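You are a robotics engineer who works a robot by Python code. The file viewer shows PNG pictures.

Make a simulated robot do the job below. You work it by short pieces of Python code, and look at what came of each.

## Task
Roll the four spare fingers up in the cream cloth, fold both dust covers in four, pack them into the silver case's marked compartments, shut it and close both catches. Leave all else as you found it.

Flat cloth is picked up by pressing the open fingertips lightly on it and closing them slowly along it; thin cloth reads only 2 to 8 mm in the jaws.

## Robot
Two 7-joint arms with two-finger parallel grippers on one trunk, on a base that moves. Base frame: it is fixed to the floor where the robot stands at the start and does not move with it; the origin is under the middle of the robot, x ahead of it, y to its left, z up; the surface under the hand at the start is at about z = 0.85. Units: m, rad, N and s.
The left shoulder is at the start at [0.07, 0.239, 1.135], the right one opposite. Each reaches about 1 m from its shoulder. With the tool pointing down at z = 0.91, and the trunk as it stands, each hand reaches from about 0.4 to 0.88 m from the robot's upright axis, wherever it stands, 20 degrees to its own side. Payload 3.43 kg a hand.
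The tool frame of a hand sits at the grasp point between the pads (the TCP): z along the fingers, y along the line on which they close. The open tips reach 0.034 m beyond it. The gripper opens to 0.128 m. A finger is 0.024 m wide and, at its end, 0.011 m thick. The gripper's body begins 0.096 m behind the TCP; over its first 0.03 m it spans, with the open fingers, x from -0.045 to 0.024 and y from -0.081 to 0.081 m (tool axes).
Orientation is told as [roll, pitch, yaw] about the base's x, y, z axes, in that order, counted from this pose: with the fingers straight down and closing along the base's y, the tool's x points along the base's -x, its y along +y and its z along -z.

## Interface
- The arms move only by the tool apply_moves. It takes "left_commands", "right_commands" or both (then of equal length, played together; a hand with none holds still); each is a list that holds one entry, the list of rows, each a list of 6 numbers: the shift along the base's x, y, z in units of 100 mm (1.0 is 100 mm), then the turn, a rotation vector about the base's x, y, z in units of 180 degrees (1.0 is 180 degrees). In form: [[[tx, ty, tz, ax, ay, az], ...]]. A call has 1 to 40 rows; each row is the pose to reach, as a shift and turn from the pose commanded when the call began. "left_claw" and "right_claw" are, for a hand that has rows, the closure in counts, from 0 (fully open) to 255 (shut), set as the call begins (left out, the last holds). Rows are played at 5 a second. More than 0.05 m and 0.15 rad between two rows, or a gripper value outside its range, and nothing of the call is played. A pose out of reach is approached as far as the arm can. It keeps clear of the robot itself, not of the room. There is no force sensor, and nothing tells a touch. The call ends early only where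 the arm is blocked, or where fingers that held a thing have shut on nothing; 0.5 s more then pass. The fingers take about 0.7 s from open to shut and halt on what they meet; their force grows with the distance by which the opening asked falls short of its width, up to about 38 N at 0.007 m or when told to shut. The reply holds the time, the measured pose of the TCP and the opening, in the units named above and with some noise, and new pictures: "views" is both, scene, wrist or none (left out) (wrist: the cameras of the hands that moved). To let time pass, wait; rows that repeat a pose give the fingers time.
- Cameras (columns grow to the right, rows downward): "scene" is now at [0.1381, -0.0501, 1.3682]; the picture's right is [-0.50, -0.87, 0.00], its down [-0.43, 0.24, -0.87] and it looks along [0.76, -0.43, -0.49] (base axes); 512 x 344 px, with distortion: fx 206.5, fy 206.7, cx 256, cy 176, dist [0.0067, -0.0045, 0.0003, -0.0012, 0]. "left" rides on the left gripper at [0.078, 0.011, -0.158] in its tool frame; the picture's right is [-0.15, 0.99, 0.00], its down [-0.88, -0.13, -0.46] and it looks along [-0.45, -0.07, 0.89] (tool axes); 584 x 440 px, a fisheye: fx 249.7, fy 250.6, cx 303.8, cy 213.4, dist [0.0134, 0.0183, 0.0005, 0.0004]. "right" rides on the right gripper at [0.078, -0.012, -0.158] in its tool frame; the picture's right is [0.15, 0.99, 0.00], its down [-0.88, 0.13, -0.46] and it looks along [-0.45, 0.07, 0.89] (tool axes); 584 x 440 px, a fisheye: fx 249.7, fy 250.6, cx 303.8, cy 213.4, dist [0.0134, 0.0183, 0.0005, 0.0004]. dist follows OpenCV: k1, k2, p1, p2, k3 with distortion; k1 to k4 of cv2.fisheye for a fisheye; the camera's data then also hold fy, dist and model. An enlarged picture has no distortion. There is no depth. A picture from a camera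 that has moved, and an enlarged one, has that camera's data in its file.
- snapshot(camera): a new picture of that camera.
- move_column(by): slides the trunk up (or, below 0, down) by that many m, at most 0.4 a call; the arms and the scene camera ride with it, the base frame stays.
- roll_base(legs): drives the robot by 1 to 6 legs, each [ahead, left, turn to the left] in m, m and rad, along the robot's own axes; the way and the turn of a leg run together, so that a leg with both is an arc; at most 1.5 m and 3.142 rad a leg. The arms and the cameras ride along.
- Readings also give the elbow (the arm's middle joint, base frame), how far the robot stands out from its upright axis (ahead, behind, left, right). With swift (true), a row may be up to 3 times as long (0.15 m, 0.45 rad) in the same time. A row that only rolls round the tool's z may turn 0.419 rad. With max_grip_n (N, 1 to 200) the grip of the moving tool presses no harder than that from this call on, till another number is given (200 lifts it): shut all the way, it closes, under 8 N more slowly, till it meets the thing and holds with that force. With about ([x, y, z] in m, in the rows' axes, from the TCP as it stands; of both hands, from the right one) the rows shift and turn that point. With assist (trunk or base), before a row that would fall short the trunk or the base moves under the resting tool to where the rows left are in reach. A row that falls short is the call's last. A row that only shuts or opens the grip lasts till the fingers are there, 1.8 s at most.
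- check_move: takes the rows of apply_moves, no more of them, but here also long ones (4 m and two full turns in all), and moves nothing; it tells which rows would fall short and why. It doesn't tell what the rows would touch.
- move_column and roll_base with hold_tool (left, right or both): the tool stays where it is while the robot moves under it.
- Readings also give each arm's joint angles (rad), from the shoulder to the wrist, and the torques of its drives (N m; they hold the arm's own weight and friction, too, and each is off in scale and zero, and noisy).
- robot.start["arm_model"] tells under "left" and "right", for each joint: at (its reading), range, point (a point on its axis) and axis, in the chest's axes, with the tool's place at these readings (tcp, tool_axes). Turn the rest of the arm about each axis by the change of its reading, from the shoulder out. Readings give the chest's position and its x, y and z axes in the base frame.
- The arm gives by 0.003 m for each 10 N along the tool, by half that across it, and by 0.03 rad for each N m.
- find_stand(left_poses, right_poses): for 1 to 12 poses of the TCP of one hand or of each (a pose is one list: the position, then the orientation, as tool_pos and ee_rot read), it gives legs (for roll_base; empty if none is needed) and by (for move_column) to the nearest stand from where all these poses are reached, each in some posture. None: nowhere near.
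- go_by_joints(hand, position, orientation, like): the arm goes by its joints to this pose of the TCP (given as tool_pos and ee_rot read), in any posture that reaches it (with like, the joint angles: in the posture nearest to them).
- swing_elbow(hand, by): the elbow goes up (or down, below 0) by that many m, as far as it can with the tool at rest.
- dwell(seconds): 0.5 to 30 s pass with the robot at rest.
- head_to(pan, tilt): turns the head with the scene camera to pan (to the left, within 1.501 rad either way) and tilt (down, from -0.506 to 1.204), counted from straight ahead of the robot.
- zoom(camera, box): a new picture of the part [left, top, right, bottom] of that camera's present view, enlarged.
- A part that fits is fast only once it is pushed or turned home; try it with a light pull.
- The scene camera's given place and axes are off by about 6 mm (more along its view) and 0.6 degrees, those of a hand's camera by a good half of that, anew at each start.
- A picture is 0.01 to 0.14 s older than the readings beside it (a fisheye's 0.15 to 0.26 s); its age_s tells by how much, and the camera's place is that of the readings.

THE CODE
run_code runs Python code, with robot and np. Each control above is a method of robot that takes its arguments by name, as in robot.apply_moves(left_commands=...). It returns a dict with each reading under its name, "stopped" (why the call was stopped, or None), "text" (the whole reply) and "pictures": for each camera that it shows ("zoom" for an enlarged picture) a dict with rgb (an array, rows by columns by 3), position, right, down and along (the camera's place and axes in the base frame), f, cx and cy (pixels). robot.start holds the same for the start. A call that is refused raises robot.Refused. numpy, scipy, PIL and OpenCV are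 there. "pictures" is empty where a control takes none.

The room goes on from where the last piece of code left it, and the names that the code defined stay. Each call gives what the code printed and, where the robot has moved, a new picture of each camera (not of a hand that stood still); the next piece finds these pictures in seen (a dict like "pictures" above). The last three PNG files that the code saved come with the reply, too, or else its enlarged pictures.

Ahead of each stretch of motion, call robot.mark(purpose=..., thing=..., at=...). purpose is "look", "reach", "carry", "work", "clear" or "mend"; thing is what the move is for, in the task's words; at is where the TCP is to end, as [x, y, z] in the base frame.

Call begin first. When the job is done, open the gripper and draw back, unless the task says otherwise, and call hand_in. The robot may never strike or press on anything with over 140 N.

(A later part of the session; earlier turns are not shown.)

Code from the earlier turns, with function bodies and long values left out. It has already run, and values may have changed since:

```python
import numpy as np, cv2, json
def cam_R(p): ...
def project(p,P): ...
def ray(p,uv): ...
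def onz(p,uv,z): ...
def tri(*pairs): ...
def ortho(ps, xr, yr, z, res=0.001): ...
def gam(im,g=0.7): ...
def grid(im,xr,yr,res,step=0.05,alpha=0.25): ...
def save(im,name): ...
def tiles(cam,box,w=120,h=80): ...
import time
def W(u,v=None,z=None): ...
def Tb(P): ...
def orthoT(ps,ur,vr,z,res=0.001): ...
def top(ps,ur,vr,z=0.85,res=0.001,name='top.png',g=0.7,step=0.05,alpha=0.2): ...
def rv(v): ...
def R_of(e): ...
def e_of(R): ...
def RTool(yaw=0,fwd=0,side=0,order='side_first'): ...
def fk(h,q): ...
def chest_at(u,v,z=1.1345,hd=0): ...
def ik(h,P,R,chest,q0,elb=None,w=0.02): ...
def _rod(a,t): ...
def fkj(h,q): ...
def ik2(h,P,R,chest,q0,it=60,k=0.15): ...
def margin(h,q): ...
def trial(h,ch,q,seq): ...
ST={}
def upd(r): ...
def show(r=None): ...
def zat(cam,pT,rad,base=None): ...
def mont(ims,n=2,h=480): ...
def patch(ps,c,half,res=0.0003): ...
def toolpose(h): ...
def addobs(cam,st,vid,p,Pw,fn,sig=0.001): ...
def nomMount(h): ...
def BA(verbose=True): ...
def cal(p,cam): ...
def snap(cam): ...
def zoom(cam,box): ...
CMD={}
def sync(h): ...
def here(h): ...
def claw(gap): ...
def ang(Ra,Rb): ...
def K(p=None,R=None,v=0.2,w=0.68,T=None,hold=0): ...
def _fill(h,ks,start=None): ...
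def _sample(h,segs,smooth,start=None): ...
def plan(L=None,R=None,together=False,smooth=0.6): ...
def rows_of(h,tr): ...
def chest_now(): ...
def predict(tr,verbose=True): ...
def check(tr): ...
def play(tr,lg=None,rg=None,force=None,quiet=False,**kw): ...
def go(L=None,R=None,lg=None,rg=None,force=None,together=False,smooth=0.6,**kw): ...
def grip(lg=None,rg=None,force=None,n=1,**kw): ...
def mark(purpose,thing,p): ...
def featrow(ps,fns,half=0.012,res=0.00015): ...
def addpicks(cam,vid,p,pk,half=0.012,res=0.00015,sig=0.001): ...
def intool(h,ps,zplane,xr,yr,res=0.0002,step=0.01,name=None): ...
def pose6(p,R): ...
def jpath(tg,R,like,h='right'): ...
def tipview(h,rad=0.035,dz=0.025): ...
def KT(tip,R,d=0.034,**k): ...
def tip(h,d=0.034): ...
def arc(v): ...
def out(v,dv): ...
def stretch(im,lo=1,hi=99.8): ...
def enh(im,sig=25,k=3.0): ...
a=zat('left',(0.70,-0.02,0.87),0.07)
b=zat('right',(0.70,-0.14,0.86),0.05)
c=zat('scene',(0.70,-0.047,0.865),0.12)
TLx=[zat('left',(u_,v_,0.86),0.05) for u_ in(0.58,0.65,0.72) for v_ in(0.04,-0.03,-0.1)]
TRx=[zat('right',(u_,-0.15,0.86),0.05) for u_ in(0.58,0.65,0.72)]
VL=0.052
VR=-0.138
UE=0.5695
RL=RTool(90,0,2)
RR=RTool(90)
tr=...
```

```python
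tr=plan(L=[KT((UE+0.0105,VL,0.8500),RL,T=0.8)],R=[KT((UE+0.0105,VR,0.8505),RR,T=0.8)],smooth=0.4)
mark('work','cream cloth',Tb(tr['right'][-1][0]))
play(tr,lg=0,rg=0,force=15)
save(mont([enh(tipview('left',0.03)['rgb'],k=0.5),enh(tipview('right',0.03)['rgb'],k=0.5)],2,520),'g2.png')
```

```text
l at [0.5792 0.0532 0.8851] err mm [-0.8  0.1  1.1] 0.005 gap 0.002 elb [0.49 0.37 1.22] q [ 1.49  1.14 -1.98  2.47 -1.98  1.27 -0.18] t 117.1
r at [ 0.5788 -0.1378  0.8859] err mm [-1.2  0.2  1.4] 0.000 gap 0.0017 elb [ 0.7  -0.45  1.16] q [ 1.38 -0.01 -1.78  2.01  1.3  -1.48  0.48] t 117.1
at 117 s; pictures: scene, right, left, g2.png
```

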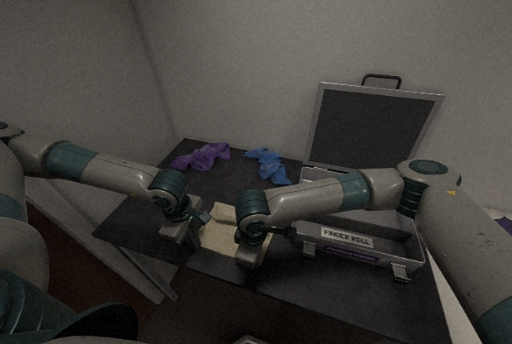

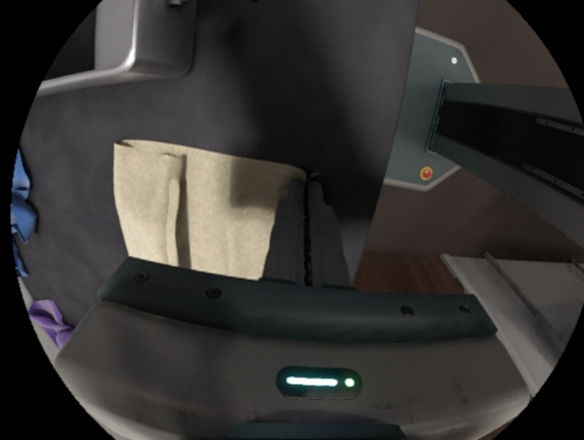

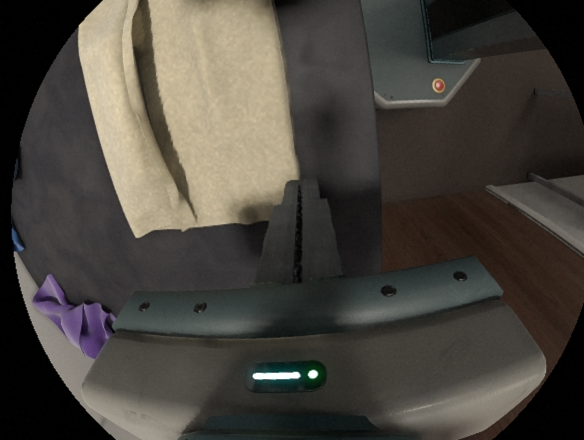

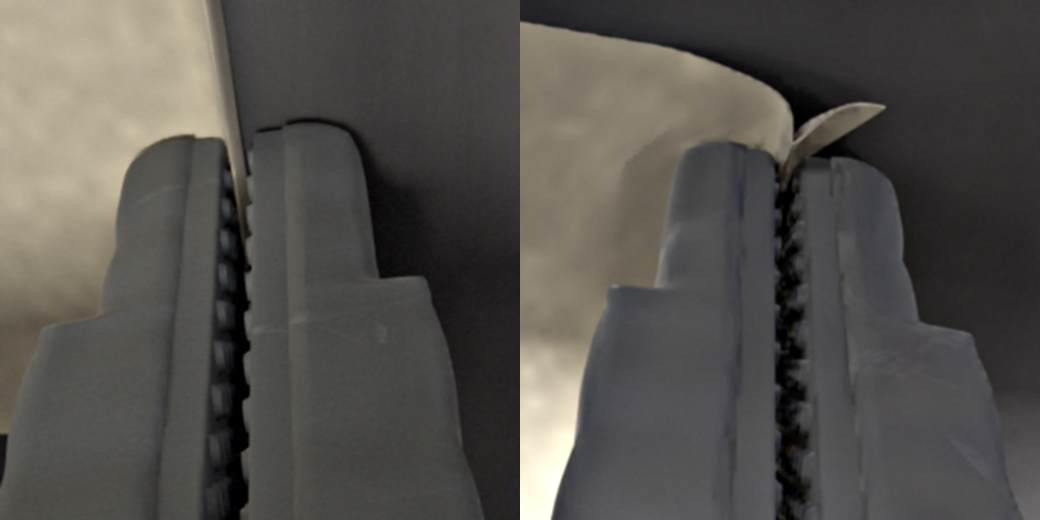

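```python
def arc2(v,s): return [KT((0.596,v,0.885),RTool(90,2,s),v=0.08),KT((0.645,v,0.935),RTool(90,8,s),v=0.1),KT((0.705,v,0.953),RTool(90,16,s),v=0.1),KT((0.755,v,0.935),RTool(90,25,s),v=0.08),KT((0.778,v,0.895),RTool(90,33,s),v=0.06),KT((0.779,v,0.8605),RTool(90,38,s),v=0.04)]
tr=plan(L=arc2(VL+0.001,2),R=arc2(VR-0.0005,0),together=True); predict(tr); print(check(tr))
mark('work','cream cloth',Tb(tr['right'][-1][0]))
play(tr)
a=zat('left',(0.74,-0.02,0.87),0.08); b=zat('right',(0.74,-0.15,0.86),0.06); c=zat('scene',(0.73,-0.047,0.865),0.13)
save(mont([enh(a['rgb'],k=0.8),enh(b['rgb'],k=0.8),enh(c['rgb'],k=0.8)],3,520),'g2.png')
```

```text
left rows 25 model err 0.000 margin 0.06 elbow v max 0.37 zmin 1.19 q [ 1.44  0.56 -1.86  1.09 -1.15  1.76 -1.05]
right rows 25 model err 0.003 margin 0.03 elbow v max -0.30 zmin 1.15 q [ 1.31 -0.37 -1.64  0.2   1.86 -1.89 -0.96]
every row is in reach
l at [0.8    0.0541 0.8865] err mm [ 0.1 -0.1 -0.8] 0.004 gap 0.002 elb [0.66 0.2  1.2 ] q [ 1.46  0.57 -1.9   1.13 -1.12  1.74 -1.04] t 122.8
r at [ 0.8033 -0.1368  0.8863] err mm [ 3.3  1.7 -1. ] 0.005 gap 0.002 elb [ 0.66 -0.31  1.15] q [ 1.31 -0.35 -1.57  0.26  1.81 -1.89 -0.91] t 122.8
at 125 s; pictures: scene, right, left, g2.png
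```

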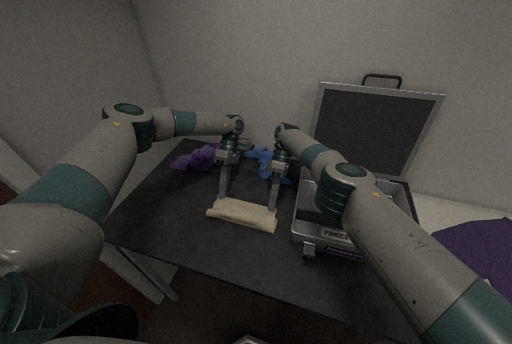

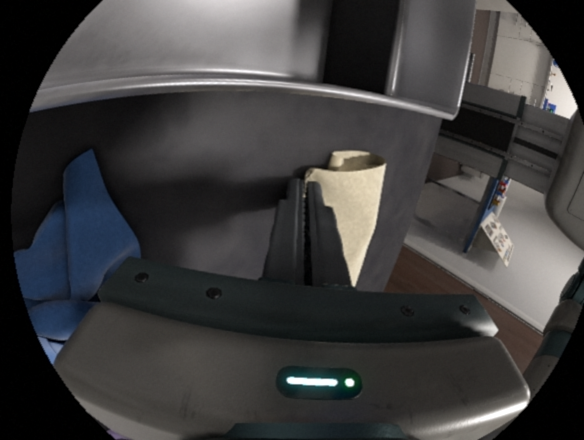

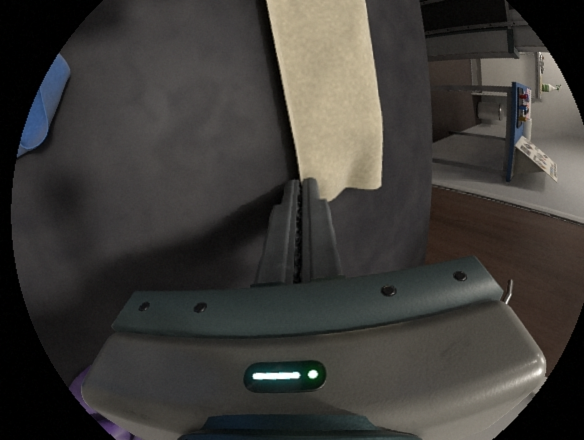

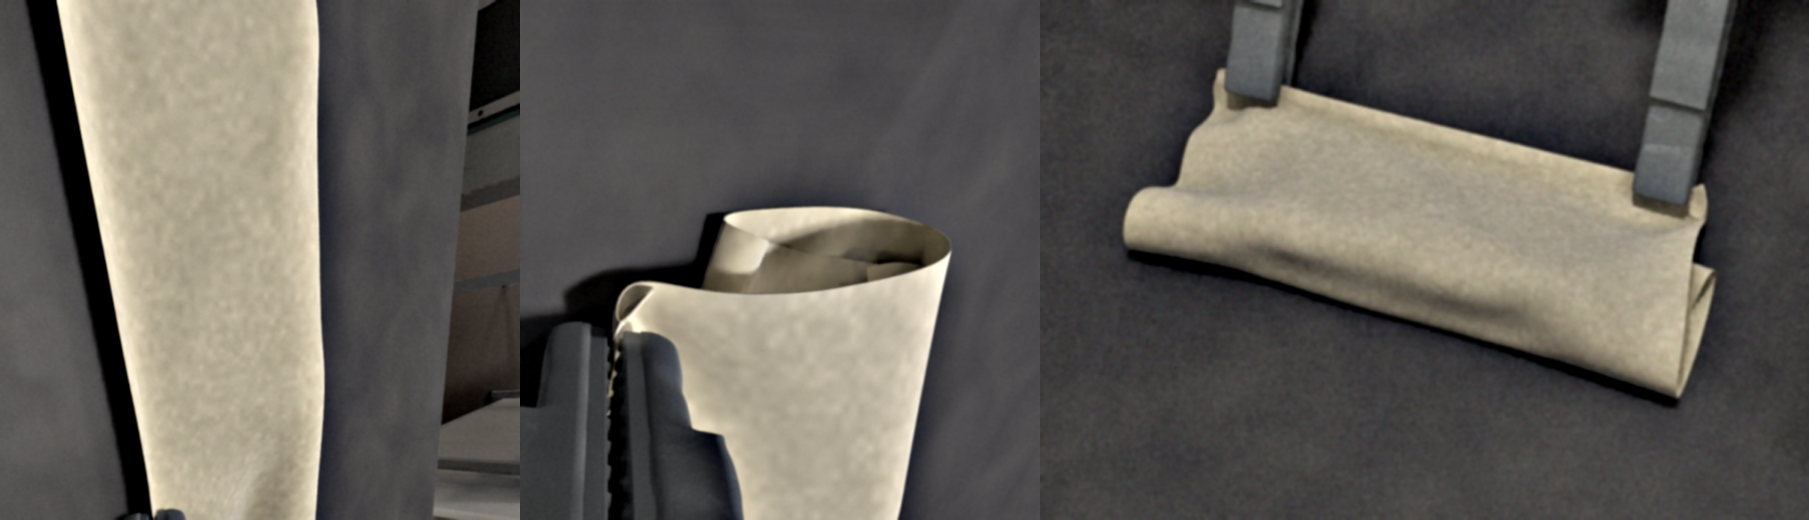

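```python
TSx=tiles('scene',[195,185,290,240],w=60,h=40)
TLx=[zat('left',(0.74,v_,0.87),0.06) for v_ in(0.02,-0.04,-0.10)]; TRx=[zat('right',(0.74,-0.15,0.86),0.06)]
save(mont([enh(top(x,(0.66,0.82),(-0.19,0.1),z=0.868,res=0.0004,name=None,step=0.02,g=1,alpha=0.1),k=0.7) for x in(TSx,TLx+TRx)],2,400),'t.png')
b=zat('right',(0.735,-0.165,0.86),0.035); c=zat('right',(0.785,-0.155,0.865),0.018); d=zat('left',(0.785,0.0,0.865),0.03)
save(mont([enh(x['rgb'],k=0.8) for x in(b,c,d)],3,520),'g2.png')
```

```text
at 125 s; pictures: t.png, g2.png
```

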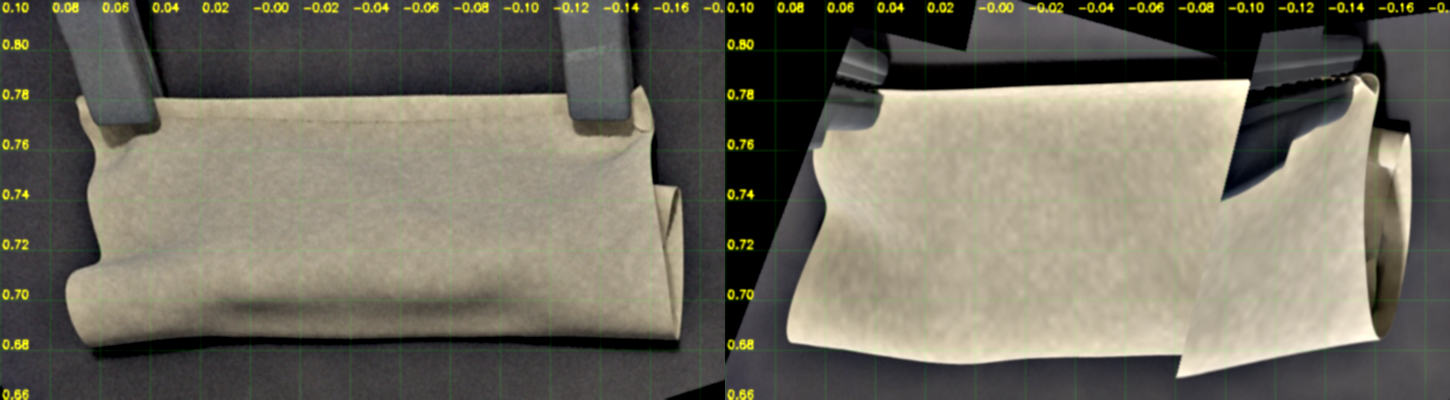

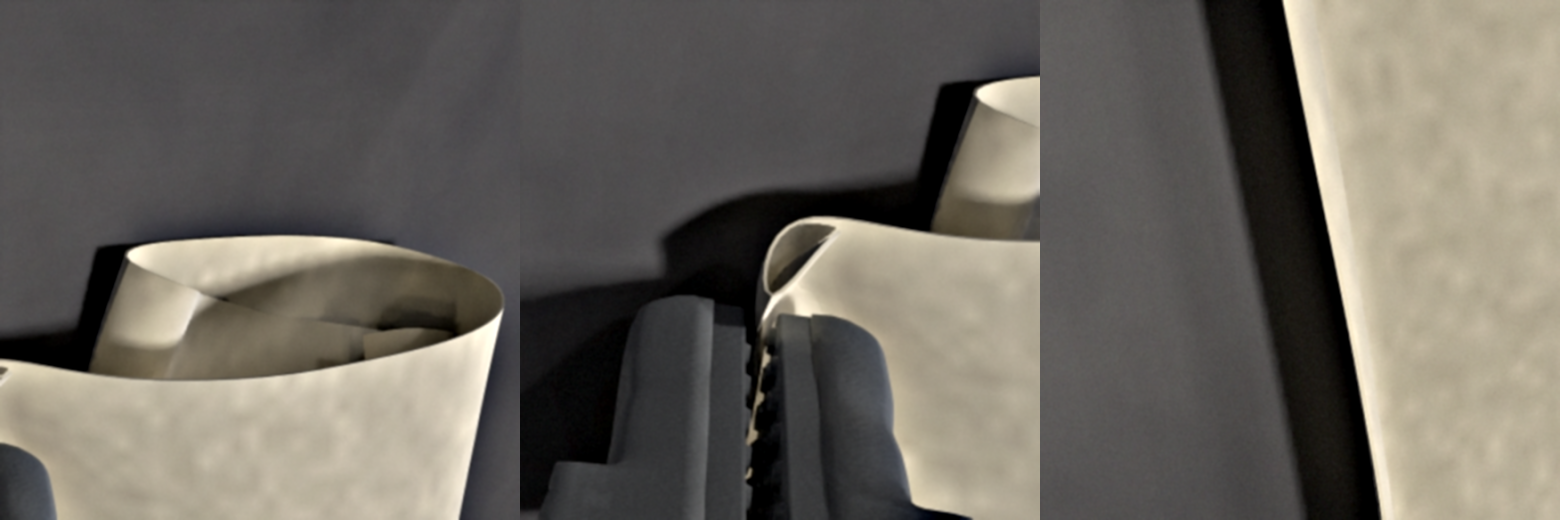

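```python
tr=plan(L=[KT((0.779,VL+0.001,0.861),RTool(90,38,2),T=0.3),KT((0.792,VL+0.001,0.874),RTool(90,30,2),v=0.04)],R=[KT((0.779,VR,0.861),RTool(90,38),T=0.3),KT((0.792,VR,0.874),RTool(90,30),v=0.04)],together=True,smooth=0.4); predict(tr); print(check(tr))
mark('clear','cream cloth',Tb(tr['right'][-1][0]))
play(tr,lg=0.01,rg=0.01,force=200)
tr=plan(L=[KT((0.80,0.09,0.93),RTool(65,15),v=0.15),K((0.86,0.19,1.0),RTool(20))],R=[KT((0.785,VR,0.92),RTool(90,14),v=0.1),KT((0.724,-0.047,0.905),RTool(90),v=0.1)]); predict(tr); print(check(tr))
mark('reach','finger roll',Tb(tr['right'][-1][0]))
play(tr)
a=zat('right',(0.73,-0.08,0.87),0.08); c=zat('scene',(0.73,-0.047,0.865),0.13); b=zat('left',(0.73,0.05,0.865),0.06)
save(mont([enh(x['rgb'],k=0.8) for x in(a,b,c)],3,520),'g2.png')
TSx=tiles('scene',[195,185,290,240],w=60,h=40)
save(mont([enh(top(x,(0.66,0.82),(-0.19,0.1),z=0.86,res=0.0004,name=None,step=0.02,g=1,alpha=0.1),k=0.7) for x in(TSx,[a,zat('right',(0.73,-0.14,0.87),0.06)])],2,400),'t.png')
```

```text
left rows 6 model err 0.000 margin 0.27 elbow v max 0.22 zmin 1.20 q [ 1.51  0.62 -1.88  1.25 -1.18  1.64 -0.98]
right rows 6 model err 0.000 margin 0.08 elbow v max -0.32 zmin 1.15 q [ 1.34 -0.18 -1.56  0.69  1.79 -1.77 -0.68]
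every row is in reach
l at [0.8091 0.0545 0.9032] err mm [ 0.1  0.3 -0.2] 0.004 gap 0.0096 elb [0.65 0.22 1.22] q [ 1.51  0.63 -1.88  1.27 -1.19  1.64 -0.98] t 127.1
r at [ 0.8095 -0.1378  0.9033] err mm [ 0.5  0.2 -0.1] 0.005 gap 0.0096 elb [ 0.69 -0.38  1.17] q [ 1.37 -0.18 -1.62  0.71  1.85 -1.74 -0.68] t 127.1
left rows 13 model err 0.000 margin 0.37 elbow v max 0.33 zmin 1.22 q [ 1.65  0.97 -1.75  1.51 -1.52  1.47 -2.26]
right rows 13 model err 0.000 margin 0.23 elbow v max -0.38 zmin 1.17 q [ 1.5  -0.16 -1.71  1.43  1.52 -1.43  0.03]
every row is in reach
l at [0.8604 0.1904 0.9994] err mm [ 0.4  0.4 -0.6] 0.003 gap 0.0096 elb [0.55 0.33 1.27] q [ 1.67  0.97 -1.77  1.52 -1.51  1.46 -2.26] t 130.1
r at [ 0.724  -0.0464  0.9393] err mm [-0.   0.6  0.3] 0.002 gap 0.0096 elb [ 0.7  -0.38  1.23] q [ 1.52 -0.17 -1.73  1.44  1.54 -1.42  0.04] t 130.1
at 130 s; pictures: scene, right, left, g2.png, t.png
```

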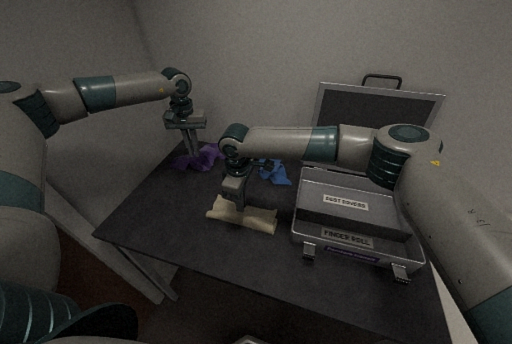

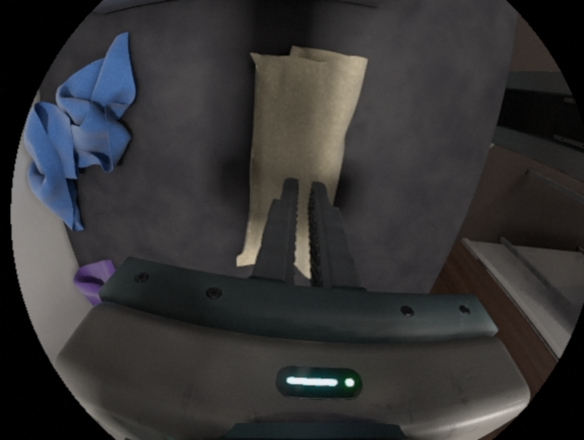

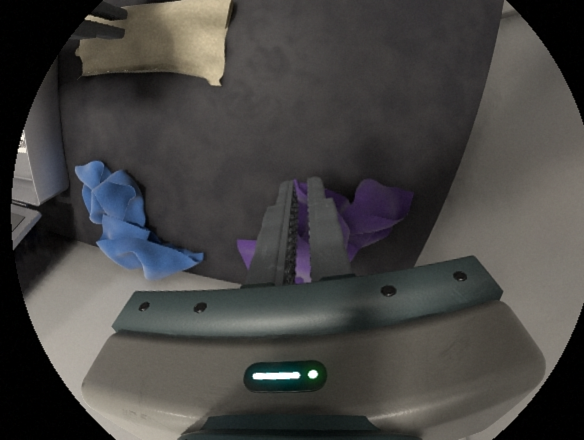

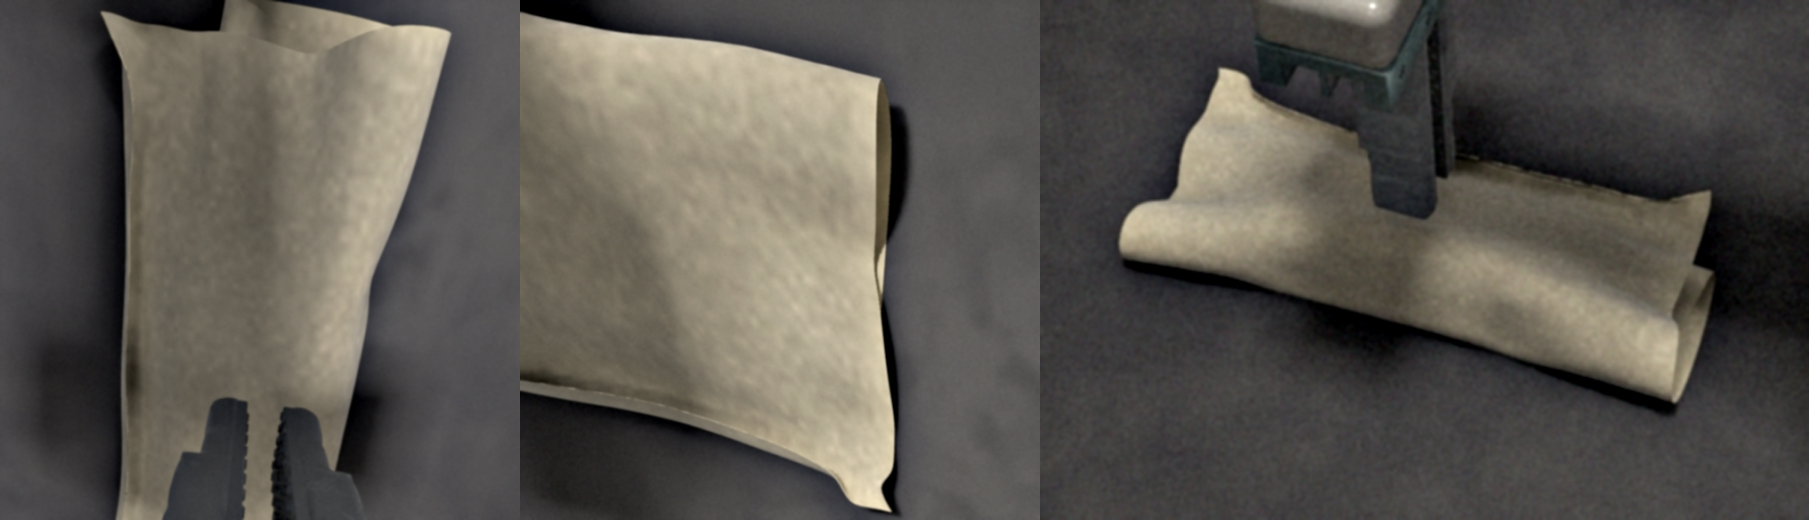

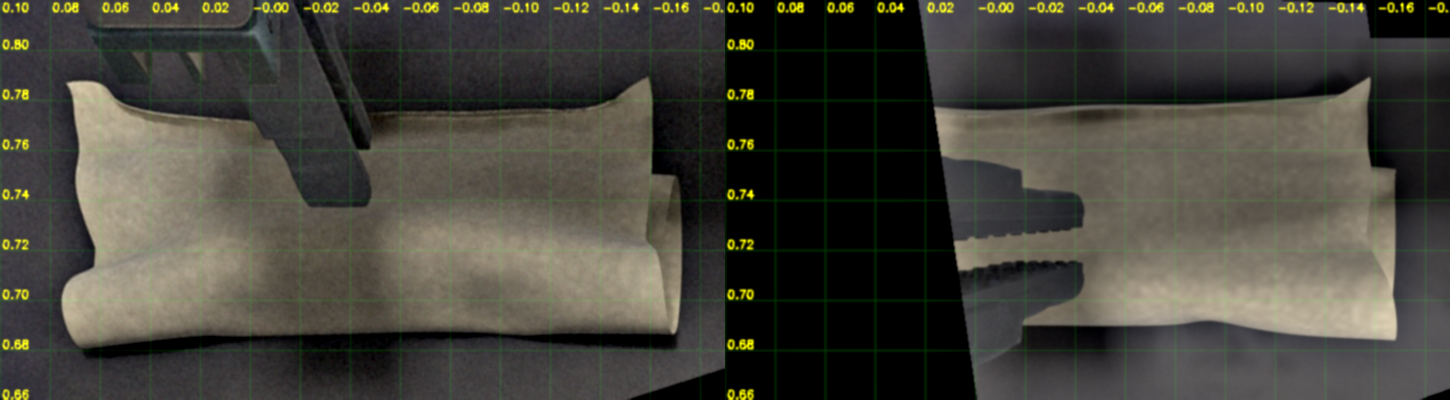

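```python
mark('reach','finger roll',(0.721,-0.047,0.8885))
go(R=[KT((0.7215,-0.047,0.90),RTool(90),T=0.5),KT((0.7215,-0.047,0.8545),RTool(90),v=0.05)],rg=0.074,force=200,smooth=0.4)
a0=tipview('right',0.07)
mark('carry','finger roll',(0.59,-0.39,0.89))
grip(rg=0,force=15)
a=tipview('right',0.07); c=zat('scene',(0.73,-0.047,0.865),0.13); b=zat('left',(0.73,0.0,0.865),0.08)
save(mont([enh(x['rgb'],k=0.8) for x in(a0,a,b,c)],2,480),'g2.png')
```

```text
r at [ 0.7218 -0.0471  0.8888] err mm [ 0.3 -0.1  0.3] 0.004 gap 0.0739 elb [ 0.69 -0.38  1.2 ] q [ 1.45 -0.18 -1.78  1.41  1.48 -1.37  0.03] t 133.0
r at [ 0.7215 -0.047   0.8883] err mm [ 0.   0.  -0.2] 0.004 gap 0.0492 elb [ 0.69 -0.38  1.2 ] q [ 1.45 -0.18 -1.78  1.41  1.48 -1.37  0.03] t 135.1
at 139 s; pictures: scene, right, g2.png
```

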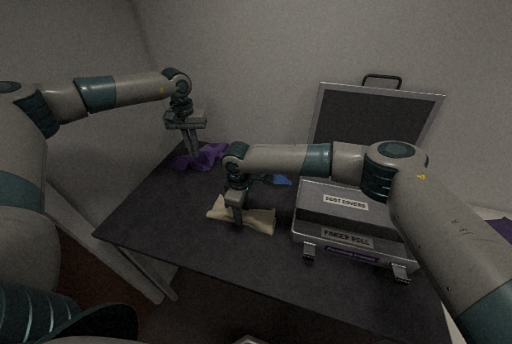

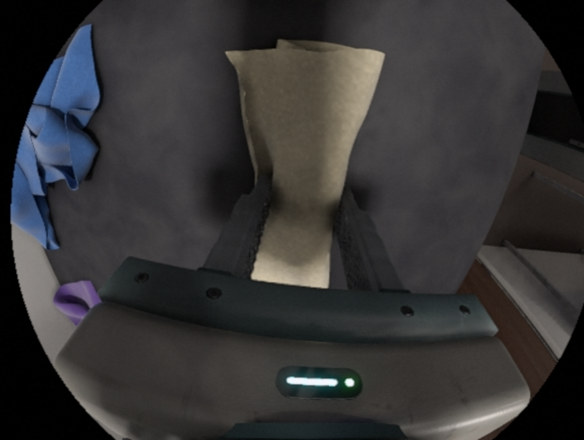

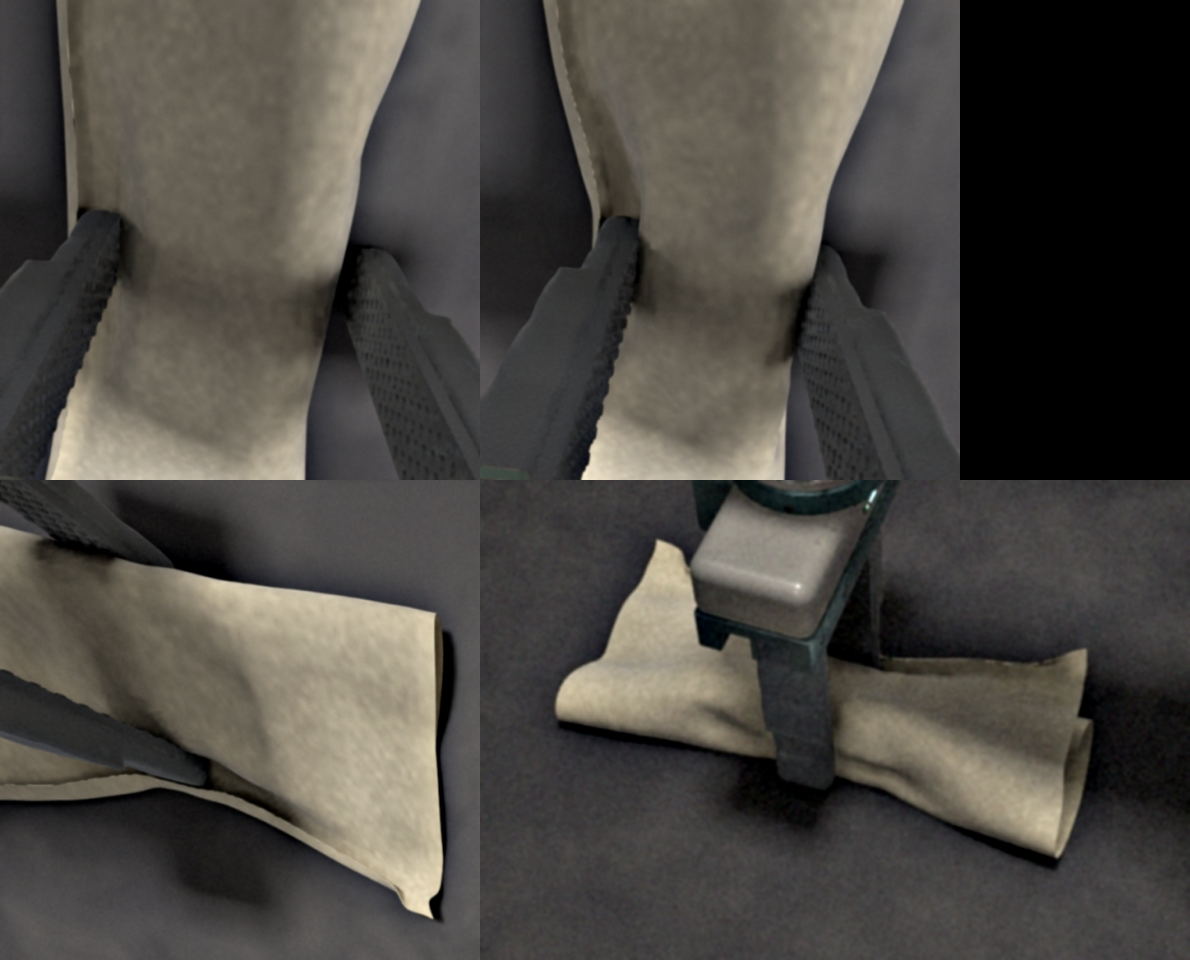

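```python
go(R=[KT((0.7215,-0.047,0.875),RTool(90),v=0.06),KT((0.70,-0.052,0.905),RTool(90),v=0.1)])
c=zat('scene',(0.70,-0.052,0.91),0.13); b=zat('left',(0.71,-0.02,0.905),0.1); a=zat('right',(0.71,-0.14,0.9),0.06)
save(mont([enh(x['rgb'],k=0.8) for x in(a,b,c)],3,520),'g2.png')
```

```text
r at [ 0.7006 -0.0521  0.938 ] err mm [ 0.6 -0.1 -1. ] 0.002 gap 0.0327 elb [ 0.7  -0.39  1.23] q [ 1.52 -0.15 -1.73  1.53  1.52 -1.41  0.11] t 143.3
STOP stopped in row 7 (right hand): the held thing left the tool; the commanded pose is now the measured one time_s: 143.3
left_tool_pos: [0.8807, 0.0303, 0.999]
left_ee_rot: [0.0, 0.002, 0.166]
left_finger_gap: 0.0096
left_joint angles: [1.67, 0.974, -1.768, 1.515, -1.511, 1.457, -2.257]
left_joint torques: [25.44, -1.27, 11.31, 1.59, 0.23, 0.03, -0.41]
left_elbow: [0.602, 0.224, 1.275]
right_tool_pos: [0.6794, -0.1789, 0.938]
right_ee_rot: [0.0, -0.002, 1.387]
right_finger_gap: 0.0327
right_joint angles: [1.525, -0.15, -1.731, 1.529, 1.525, -1.412, 0.113]
right_joint torques: [24.05, -1.22, 10.12, -0.31, -0.02, -0.13, 0.02]
right_elbow: [0.618, -0.51, 1.23]
right joints allow a turn about the tool's z of: [2.967, -2.967]
trunk travel left (down, up): [-0.735, 0.205]
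robot x, y, heading: [0.164, -0.2777, -0.181]
stands out: [0.7, 0.3, 0.66, 0.3]
chest position: [0.1706, -0.2779, 1.2542]
chest axes: [[0.9829, -0.1839, -0.0043], [0.1839, 0.9829, -0.0024], [0.0047, 0.0015, 1.0]]
head pan, tilt: [
Traceback (most recent call last):
  File "code59", line 2, in <module>
    go(R=[KT((0.7215,-0.047,0.875),RTool(90),v=0.06),KT((0.70,-0.052,0.905),RTool(90),v=0.1)])
    ~~^^^^^^^^^^^^^^^^^^^^^^^^^^^^^^^^^^^^^^^^^^^^^^^^^^^^^^^^^^^^^^^^^^^^^^^^^^^^^^^^^^^^^^^^
  File "code13", line 69, in go
    def go(L=None,R=None,lg=None,rg=None,force=None,together=False,smooth=0.6,**kw): return play(plan(L,R,together,smooth),lg,rg,force,**kw)
                                                                                            ~~~~^^^^^^^^^^^^^^^^^^^^^^^^^^^^^^^^^^^^^^^^^^^^
  File "code13", line 67, in play
    raise RuntimeError('stopped')
RuntimeError: stopped
at 144 s; pictures: scene, right
```

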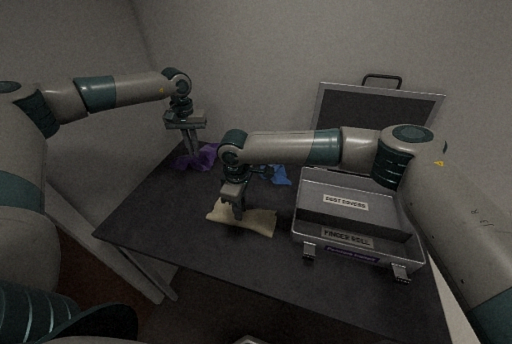

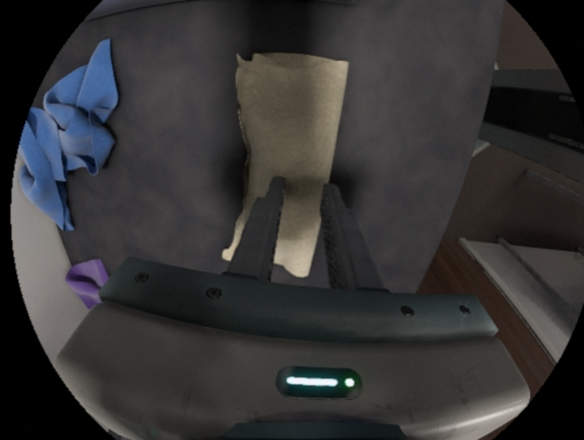

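```python
r=upd(robot.dwell(seconds=0.5)); show()
c=zat('scene',(0.72,-0.052,0.865),0.13); b=zat('left',(0.73,-0.02,0.865),0.1); a=zat('right',(0.73,-0.1,0.865),0.07); d=zat('left',(0.755,-0.05,0.86),0.05)
save(mont([enh(x['rgb'],k=0.8) for x in(a,b,c,d)],2,520),'g2.png')
TSx=tiles('scene',[195,185,290,240],w=60,h=40)
save(mont([enh(top(x,(0.66,0.82),(-0.19,0.1),z=0.86,res=0.0004,name=None,step=0.02,g=1,alpha=0.1),k=0.7) for x in(TSx,[a,zat('right',(0.73,-0.14,0.87),0.06)])],2,400),'t.png')
```

```text
l tcp [0.8604 0.1902 0.9991] gap 0.0096 q [ 1.67  0.97 -1.77  1.52 -1.51  1.46 -2.26] elb [0.551 0.33  1.275]
r tcp [ 0.7006 -0.0523  0.938 ] gap 0.0 q [ 1.52 -0.15 -1.73  1.52  1.53 -1.42  0.11] elb [ 0.701 -0.389  1.23 ]
t 145.2 stopped None
at 145 s; pictures: scene, right, g2.png, t.png
```

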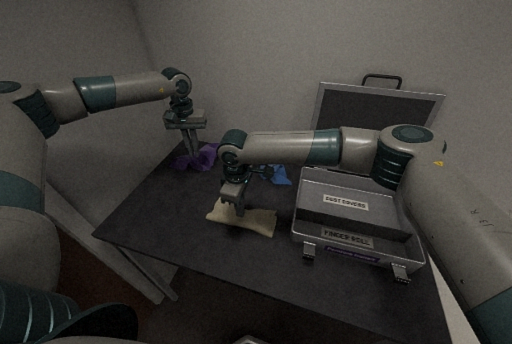

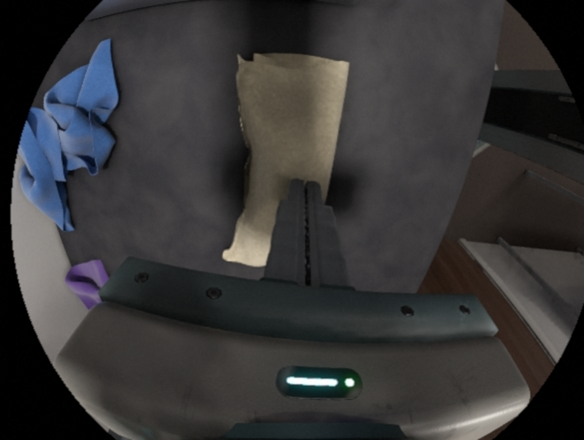

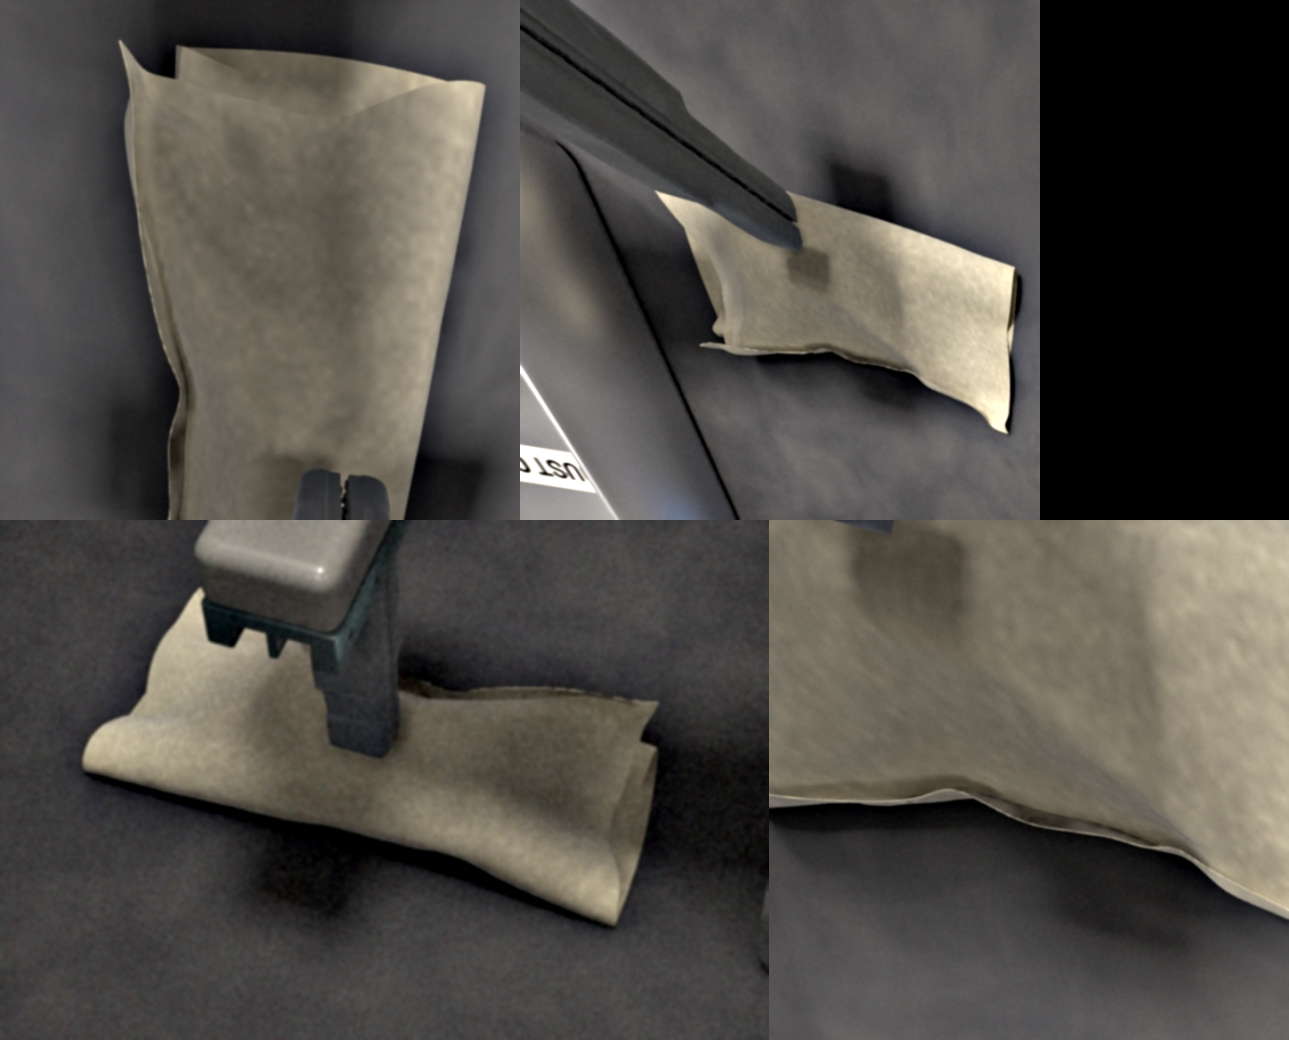

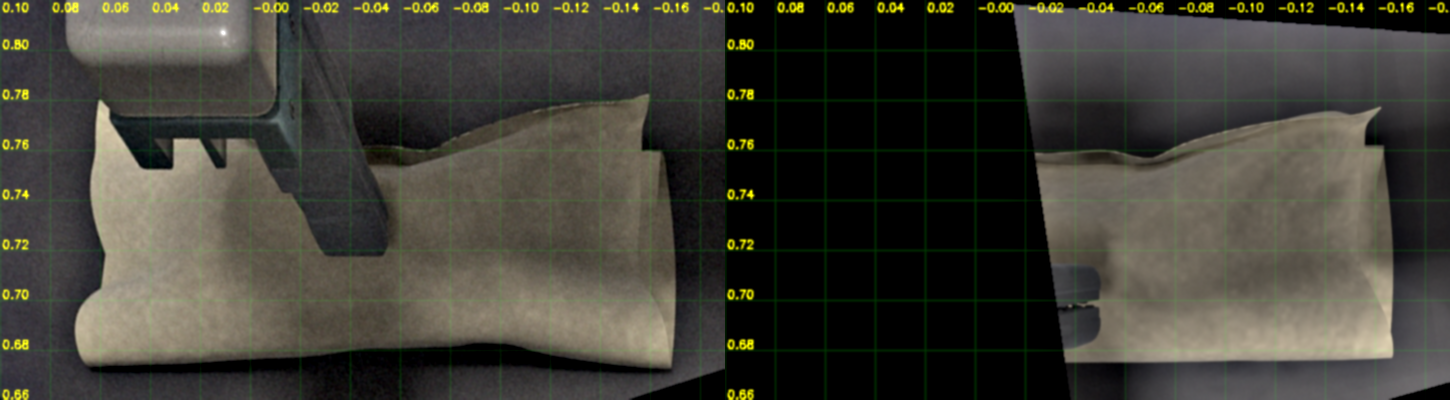

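```python
def zavg(cam,pT,rad,n=3):
    base=snap(cam); zs=[zat(cam,pT,rad,base) for _ in range(n)]; z=dict(zs[0]); z['rgb']=np.mean([q['rgb'].astype(np.float32) for q in zs],0).round().astype(np.uint8)
    z['f32']=np.mean([q['rgb'].astype(np.float32).mean(2) for q in zs],0); z['same']=float(np.abs(zs[0]['rgb'].astype(float)-zs[-1]['rgb']).mean()); return z
def warp(ps,ur,vr,z,res,shift=(0,0)):
    us=np.arange(ur[1],ur[0],-res)+shift[0]; vs=np.arange(vr[1],vr[0],-res)+shift[1]; Uu,Vv=np.meshgrid(us,vs,indexing='ij')
    P=W(np.stack([Uu,Vv,np.full_like(Uu,z)],-1)); out=np.zeros(Uu.shape,np.float32); best=np.full(Uu.shape,-1.0)
    for p in ps:
        uv=project(p,P).astype(np.float32); h,w=p['rgb'].shape[:2]
        im=cv2.remap(p['hp'],uv[...,0],uv[...,1],cv2.INTER_LINEAR); mg=np.minimum(np.minimum(uv[...,0],w-1-uv[...,0]),np.minimum(uv[...,1],h-1-uv[...,1])); m=(mg>2)&(mg>best); out[m]=im[m]; best[m]=mg[m]
    return out
def prep(p,c,s1=0.0005,s2=0.002):
    g=np.log((p['f32'] if 'f32' in p else p['rgb'].astype(np.float32).mean(2))+8); k=p['f']/max(0.05,float((W(c)-p['position'])@p['along']))
    d=cv2.GaussianBlur(g,(0,0),max(0.6,s1*k))-cv2.GaussianBlur(g,(0,0),s2*k); p['hp']=np.clip(d,-0.03,0.03).astype(np.float32); return p
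def ncc(a,b,s):
    f=lambda x:cv2.GaussianBlur(x,(0,0),s); return f(a*b)/np.sqrt(f(a*a)*f(b*b)+1e-11)
def sweep(A,B,ur,vr,zs,res=0.0006,win=0.004,shift=(0,0)):
    return np.array([ncc(warp(A,ur,vr,z,res),warp(B,ur,vr,z,res,shift),win/res) for z in zs])
def hmap(C,zs,ur,vr,res,thr=0.4,lo=0.85,hi=0.89):
    zi=zs[C.argmax(0)]; cf=C.max(0); im=cv2.applyColorMap(np.clip((zi-lo)/(hi-lo)*255,0,255).astype(np.uint8),cv2.COLORMAP_TURBO)[...,::-1].copy(); im[cf<thr]=0
    k=2; im=cv2.resize(im,None,fx=k,fy=k,interpolation=cv2.INTER_NEAREST); return grid(im,ur,vr,res/k,0.02,0.15),zi,cf
cs=[(0.725,v_,0.865) for v_ in(0.03,-0.04,-0.11)]
A_=[prep(zavg('scene',c,0.055,6),c) for c in cs]; B_=[prep(zavg('left',c,0.055),c) for c in cs]; C_=[prep(zavg('right',c,0.055),c) for c in cs[1:]]
print([p['same'] for p in A_+B_+C_])
ur=(0.665,0.79); vr=(-0.17,0.08); zs=np.arange(0.85,0.892,0.001); t0=time.time()
def bestshift(A,B,ur,vr,zs,c,rng=0.003,st=0.00075):
    a=Tb(A[0]['position'])-c; b=Tb(B[0]['position'])-c; e=a[:2]/a[2]-b[:2]/b[2]; n=np.array([-e[1],e[0]])/np.linalg.norm(e)
    sc=[(float(np.mean(np.maximum(sweep(A,B,ur,vr,zs,res=0.001,shift=n*s).max(0),0)**3)),s) for s in np.arange(-rng,rng+1e-6,st)]; print(np.round(sc,4).T); return n*max(sc)[1]
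out=[]
for A,B in((A_,B_),(C_,B_),(C_,A_)):
    sh=bestshift(A,B,ur,vr,zs,np.array(cs[1])); im,zi,cf=hmap(sweep(A,B,ur,vr,zs,shift=sh),zs,ur,vr,0.0006); out.append(im)
save(np.vstack(out),'h.png'); print(time.time()-t0)
```

```text
[2.738913475433526, 2.729891091642582, 2.716800638246628, 4.653031564708826, 2.3927263166948145, 1.4172393976355788, 1.3204566600988303, 1.056508804028273]
[[ 0.074   0.0736  0.0764  0.089   0.0883  0.0783  0.0779  0.0726  0.0717]
 [-0.003  -0.0023 -0.0015 -0.0008 -0.      0.0007  0.0015  0.0022  0.003 ]]
[[ 0.0523  0.0659  0.0838  0.0955  0.0812  0.0626  0.0504  0.0482  0.044 ]
 [-0.003  -0.0023 -0.0015 -0.0008 -0.      0.0007  0.0015  0.0022  0.003 ]]
[[ 0.0892  0.104   0.1298  0.1355  0.1062  0.0853  0.0784  0.0753  0.0741]
 [-0.003  -0.0023 -0.0015 -0.0008 -0.      0.0007  0.0015  0.0022  0.003 ]]
14.923358917236328
at 145 s; pictures: h.png
```

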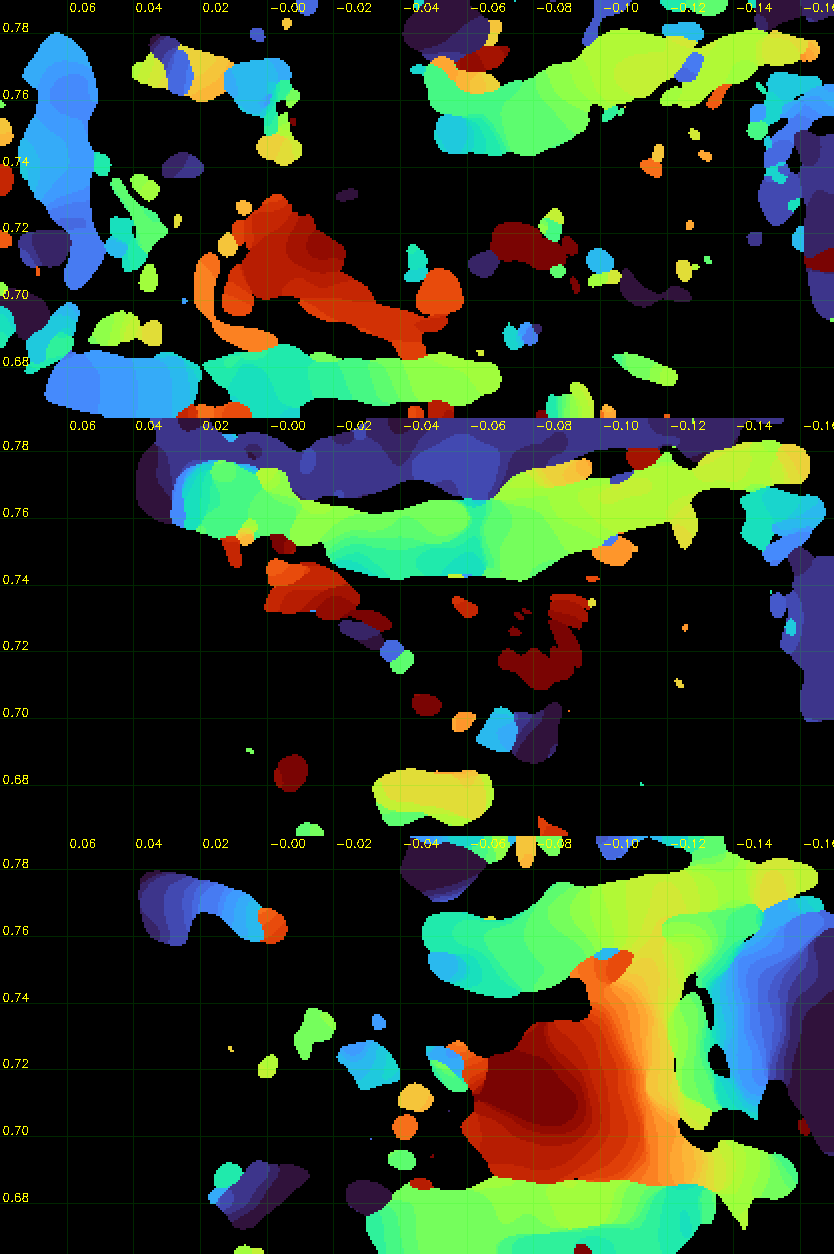

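```python
zs=np.arange(0.85,0.905,0.001); ur=(0.665,0.79); vr=(-0.17,0.08)
def nvec(A,B,c):
    a=Tb(A[0]['position'])-c; b=Tb(B[0]['position'])-c; e=a[:2]/a[2]-b[:2]/b[2]; return np.array([-e[1],e[0]])/np.linalg.norm(e)
c=np.array(cs[1])
C1=sweep(C_,A_,ur,vr,zs,shift=nvec(C_,A_,c)*-0.001); C2=sweep(C_,B_,ur,vr,zs,shift=nvec(C_,B_,c)*-0.0008); C3=sweep(A_,B_,ur,vr,zs,shift=nvec(A_,B_,c)*-0.0004)
Cs=np.maximum(C1,0)**2+np.maximum(C2,0)**2+np.maximum(C3,0)**2
im,zi,cf=hmap(np.sqrt(Cs),zs,ur,vr,0.0006,thr=0.3,hi=0.9)
secs=[]
for v_ in(0.03,0.0,-0.025,-0.06,-0.085,-0.105,-0.13,-0.15):
    j=int((vr[1]-v_)/0.0006); s=np.sqrt(Cs[:,:,max(0,j-4):j+5].mean(2))[::-1,::-1]
    s=cv2.resize(np.clip(s*300,0,255).astype(np.uint8),(417,183),interpolation=cv2.INTER_CUBIC); s=cv2.cvtColor(s,cv2.COLOR_GRAY2RGB); cv2.putText(s,'v=%.3f'%v_,(3,12),0,0.45,(255,255,0),1)
    for u_ in np.arange(0.68,0.79,0.02): x=int((u_-ur[0])/0.0003); cv2.line(s,(x,175),(x,183),(0,255,0),1); cv2.putText(s,'%.2f'%u_,(x-12,172),0,0.33,(0,255,0),1)
    for z_ in(0.86,0.87,0.88,0.89,0.9): y=int((0.9045-z_)/0.0003); cv2.line(s,(0,y),(8,y),(0,255,0),1)
    secs.append(s)
save(np.vstack([im[:,:834]]+[np.hstack(secs[i:i+2]) for i in range(0,8,2)]),'h.png')
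```

```text
at 145 s; pictures: h.png
```

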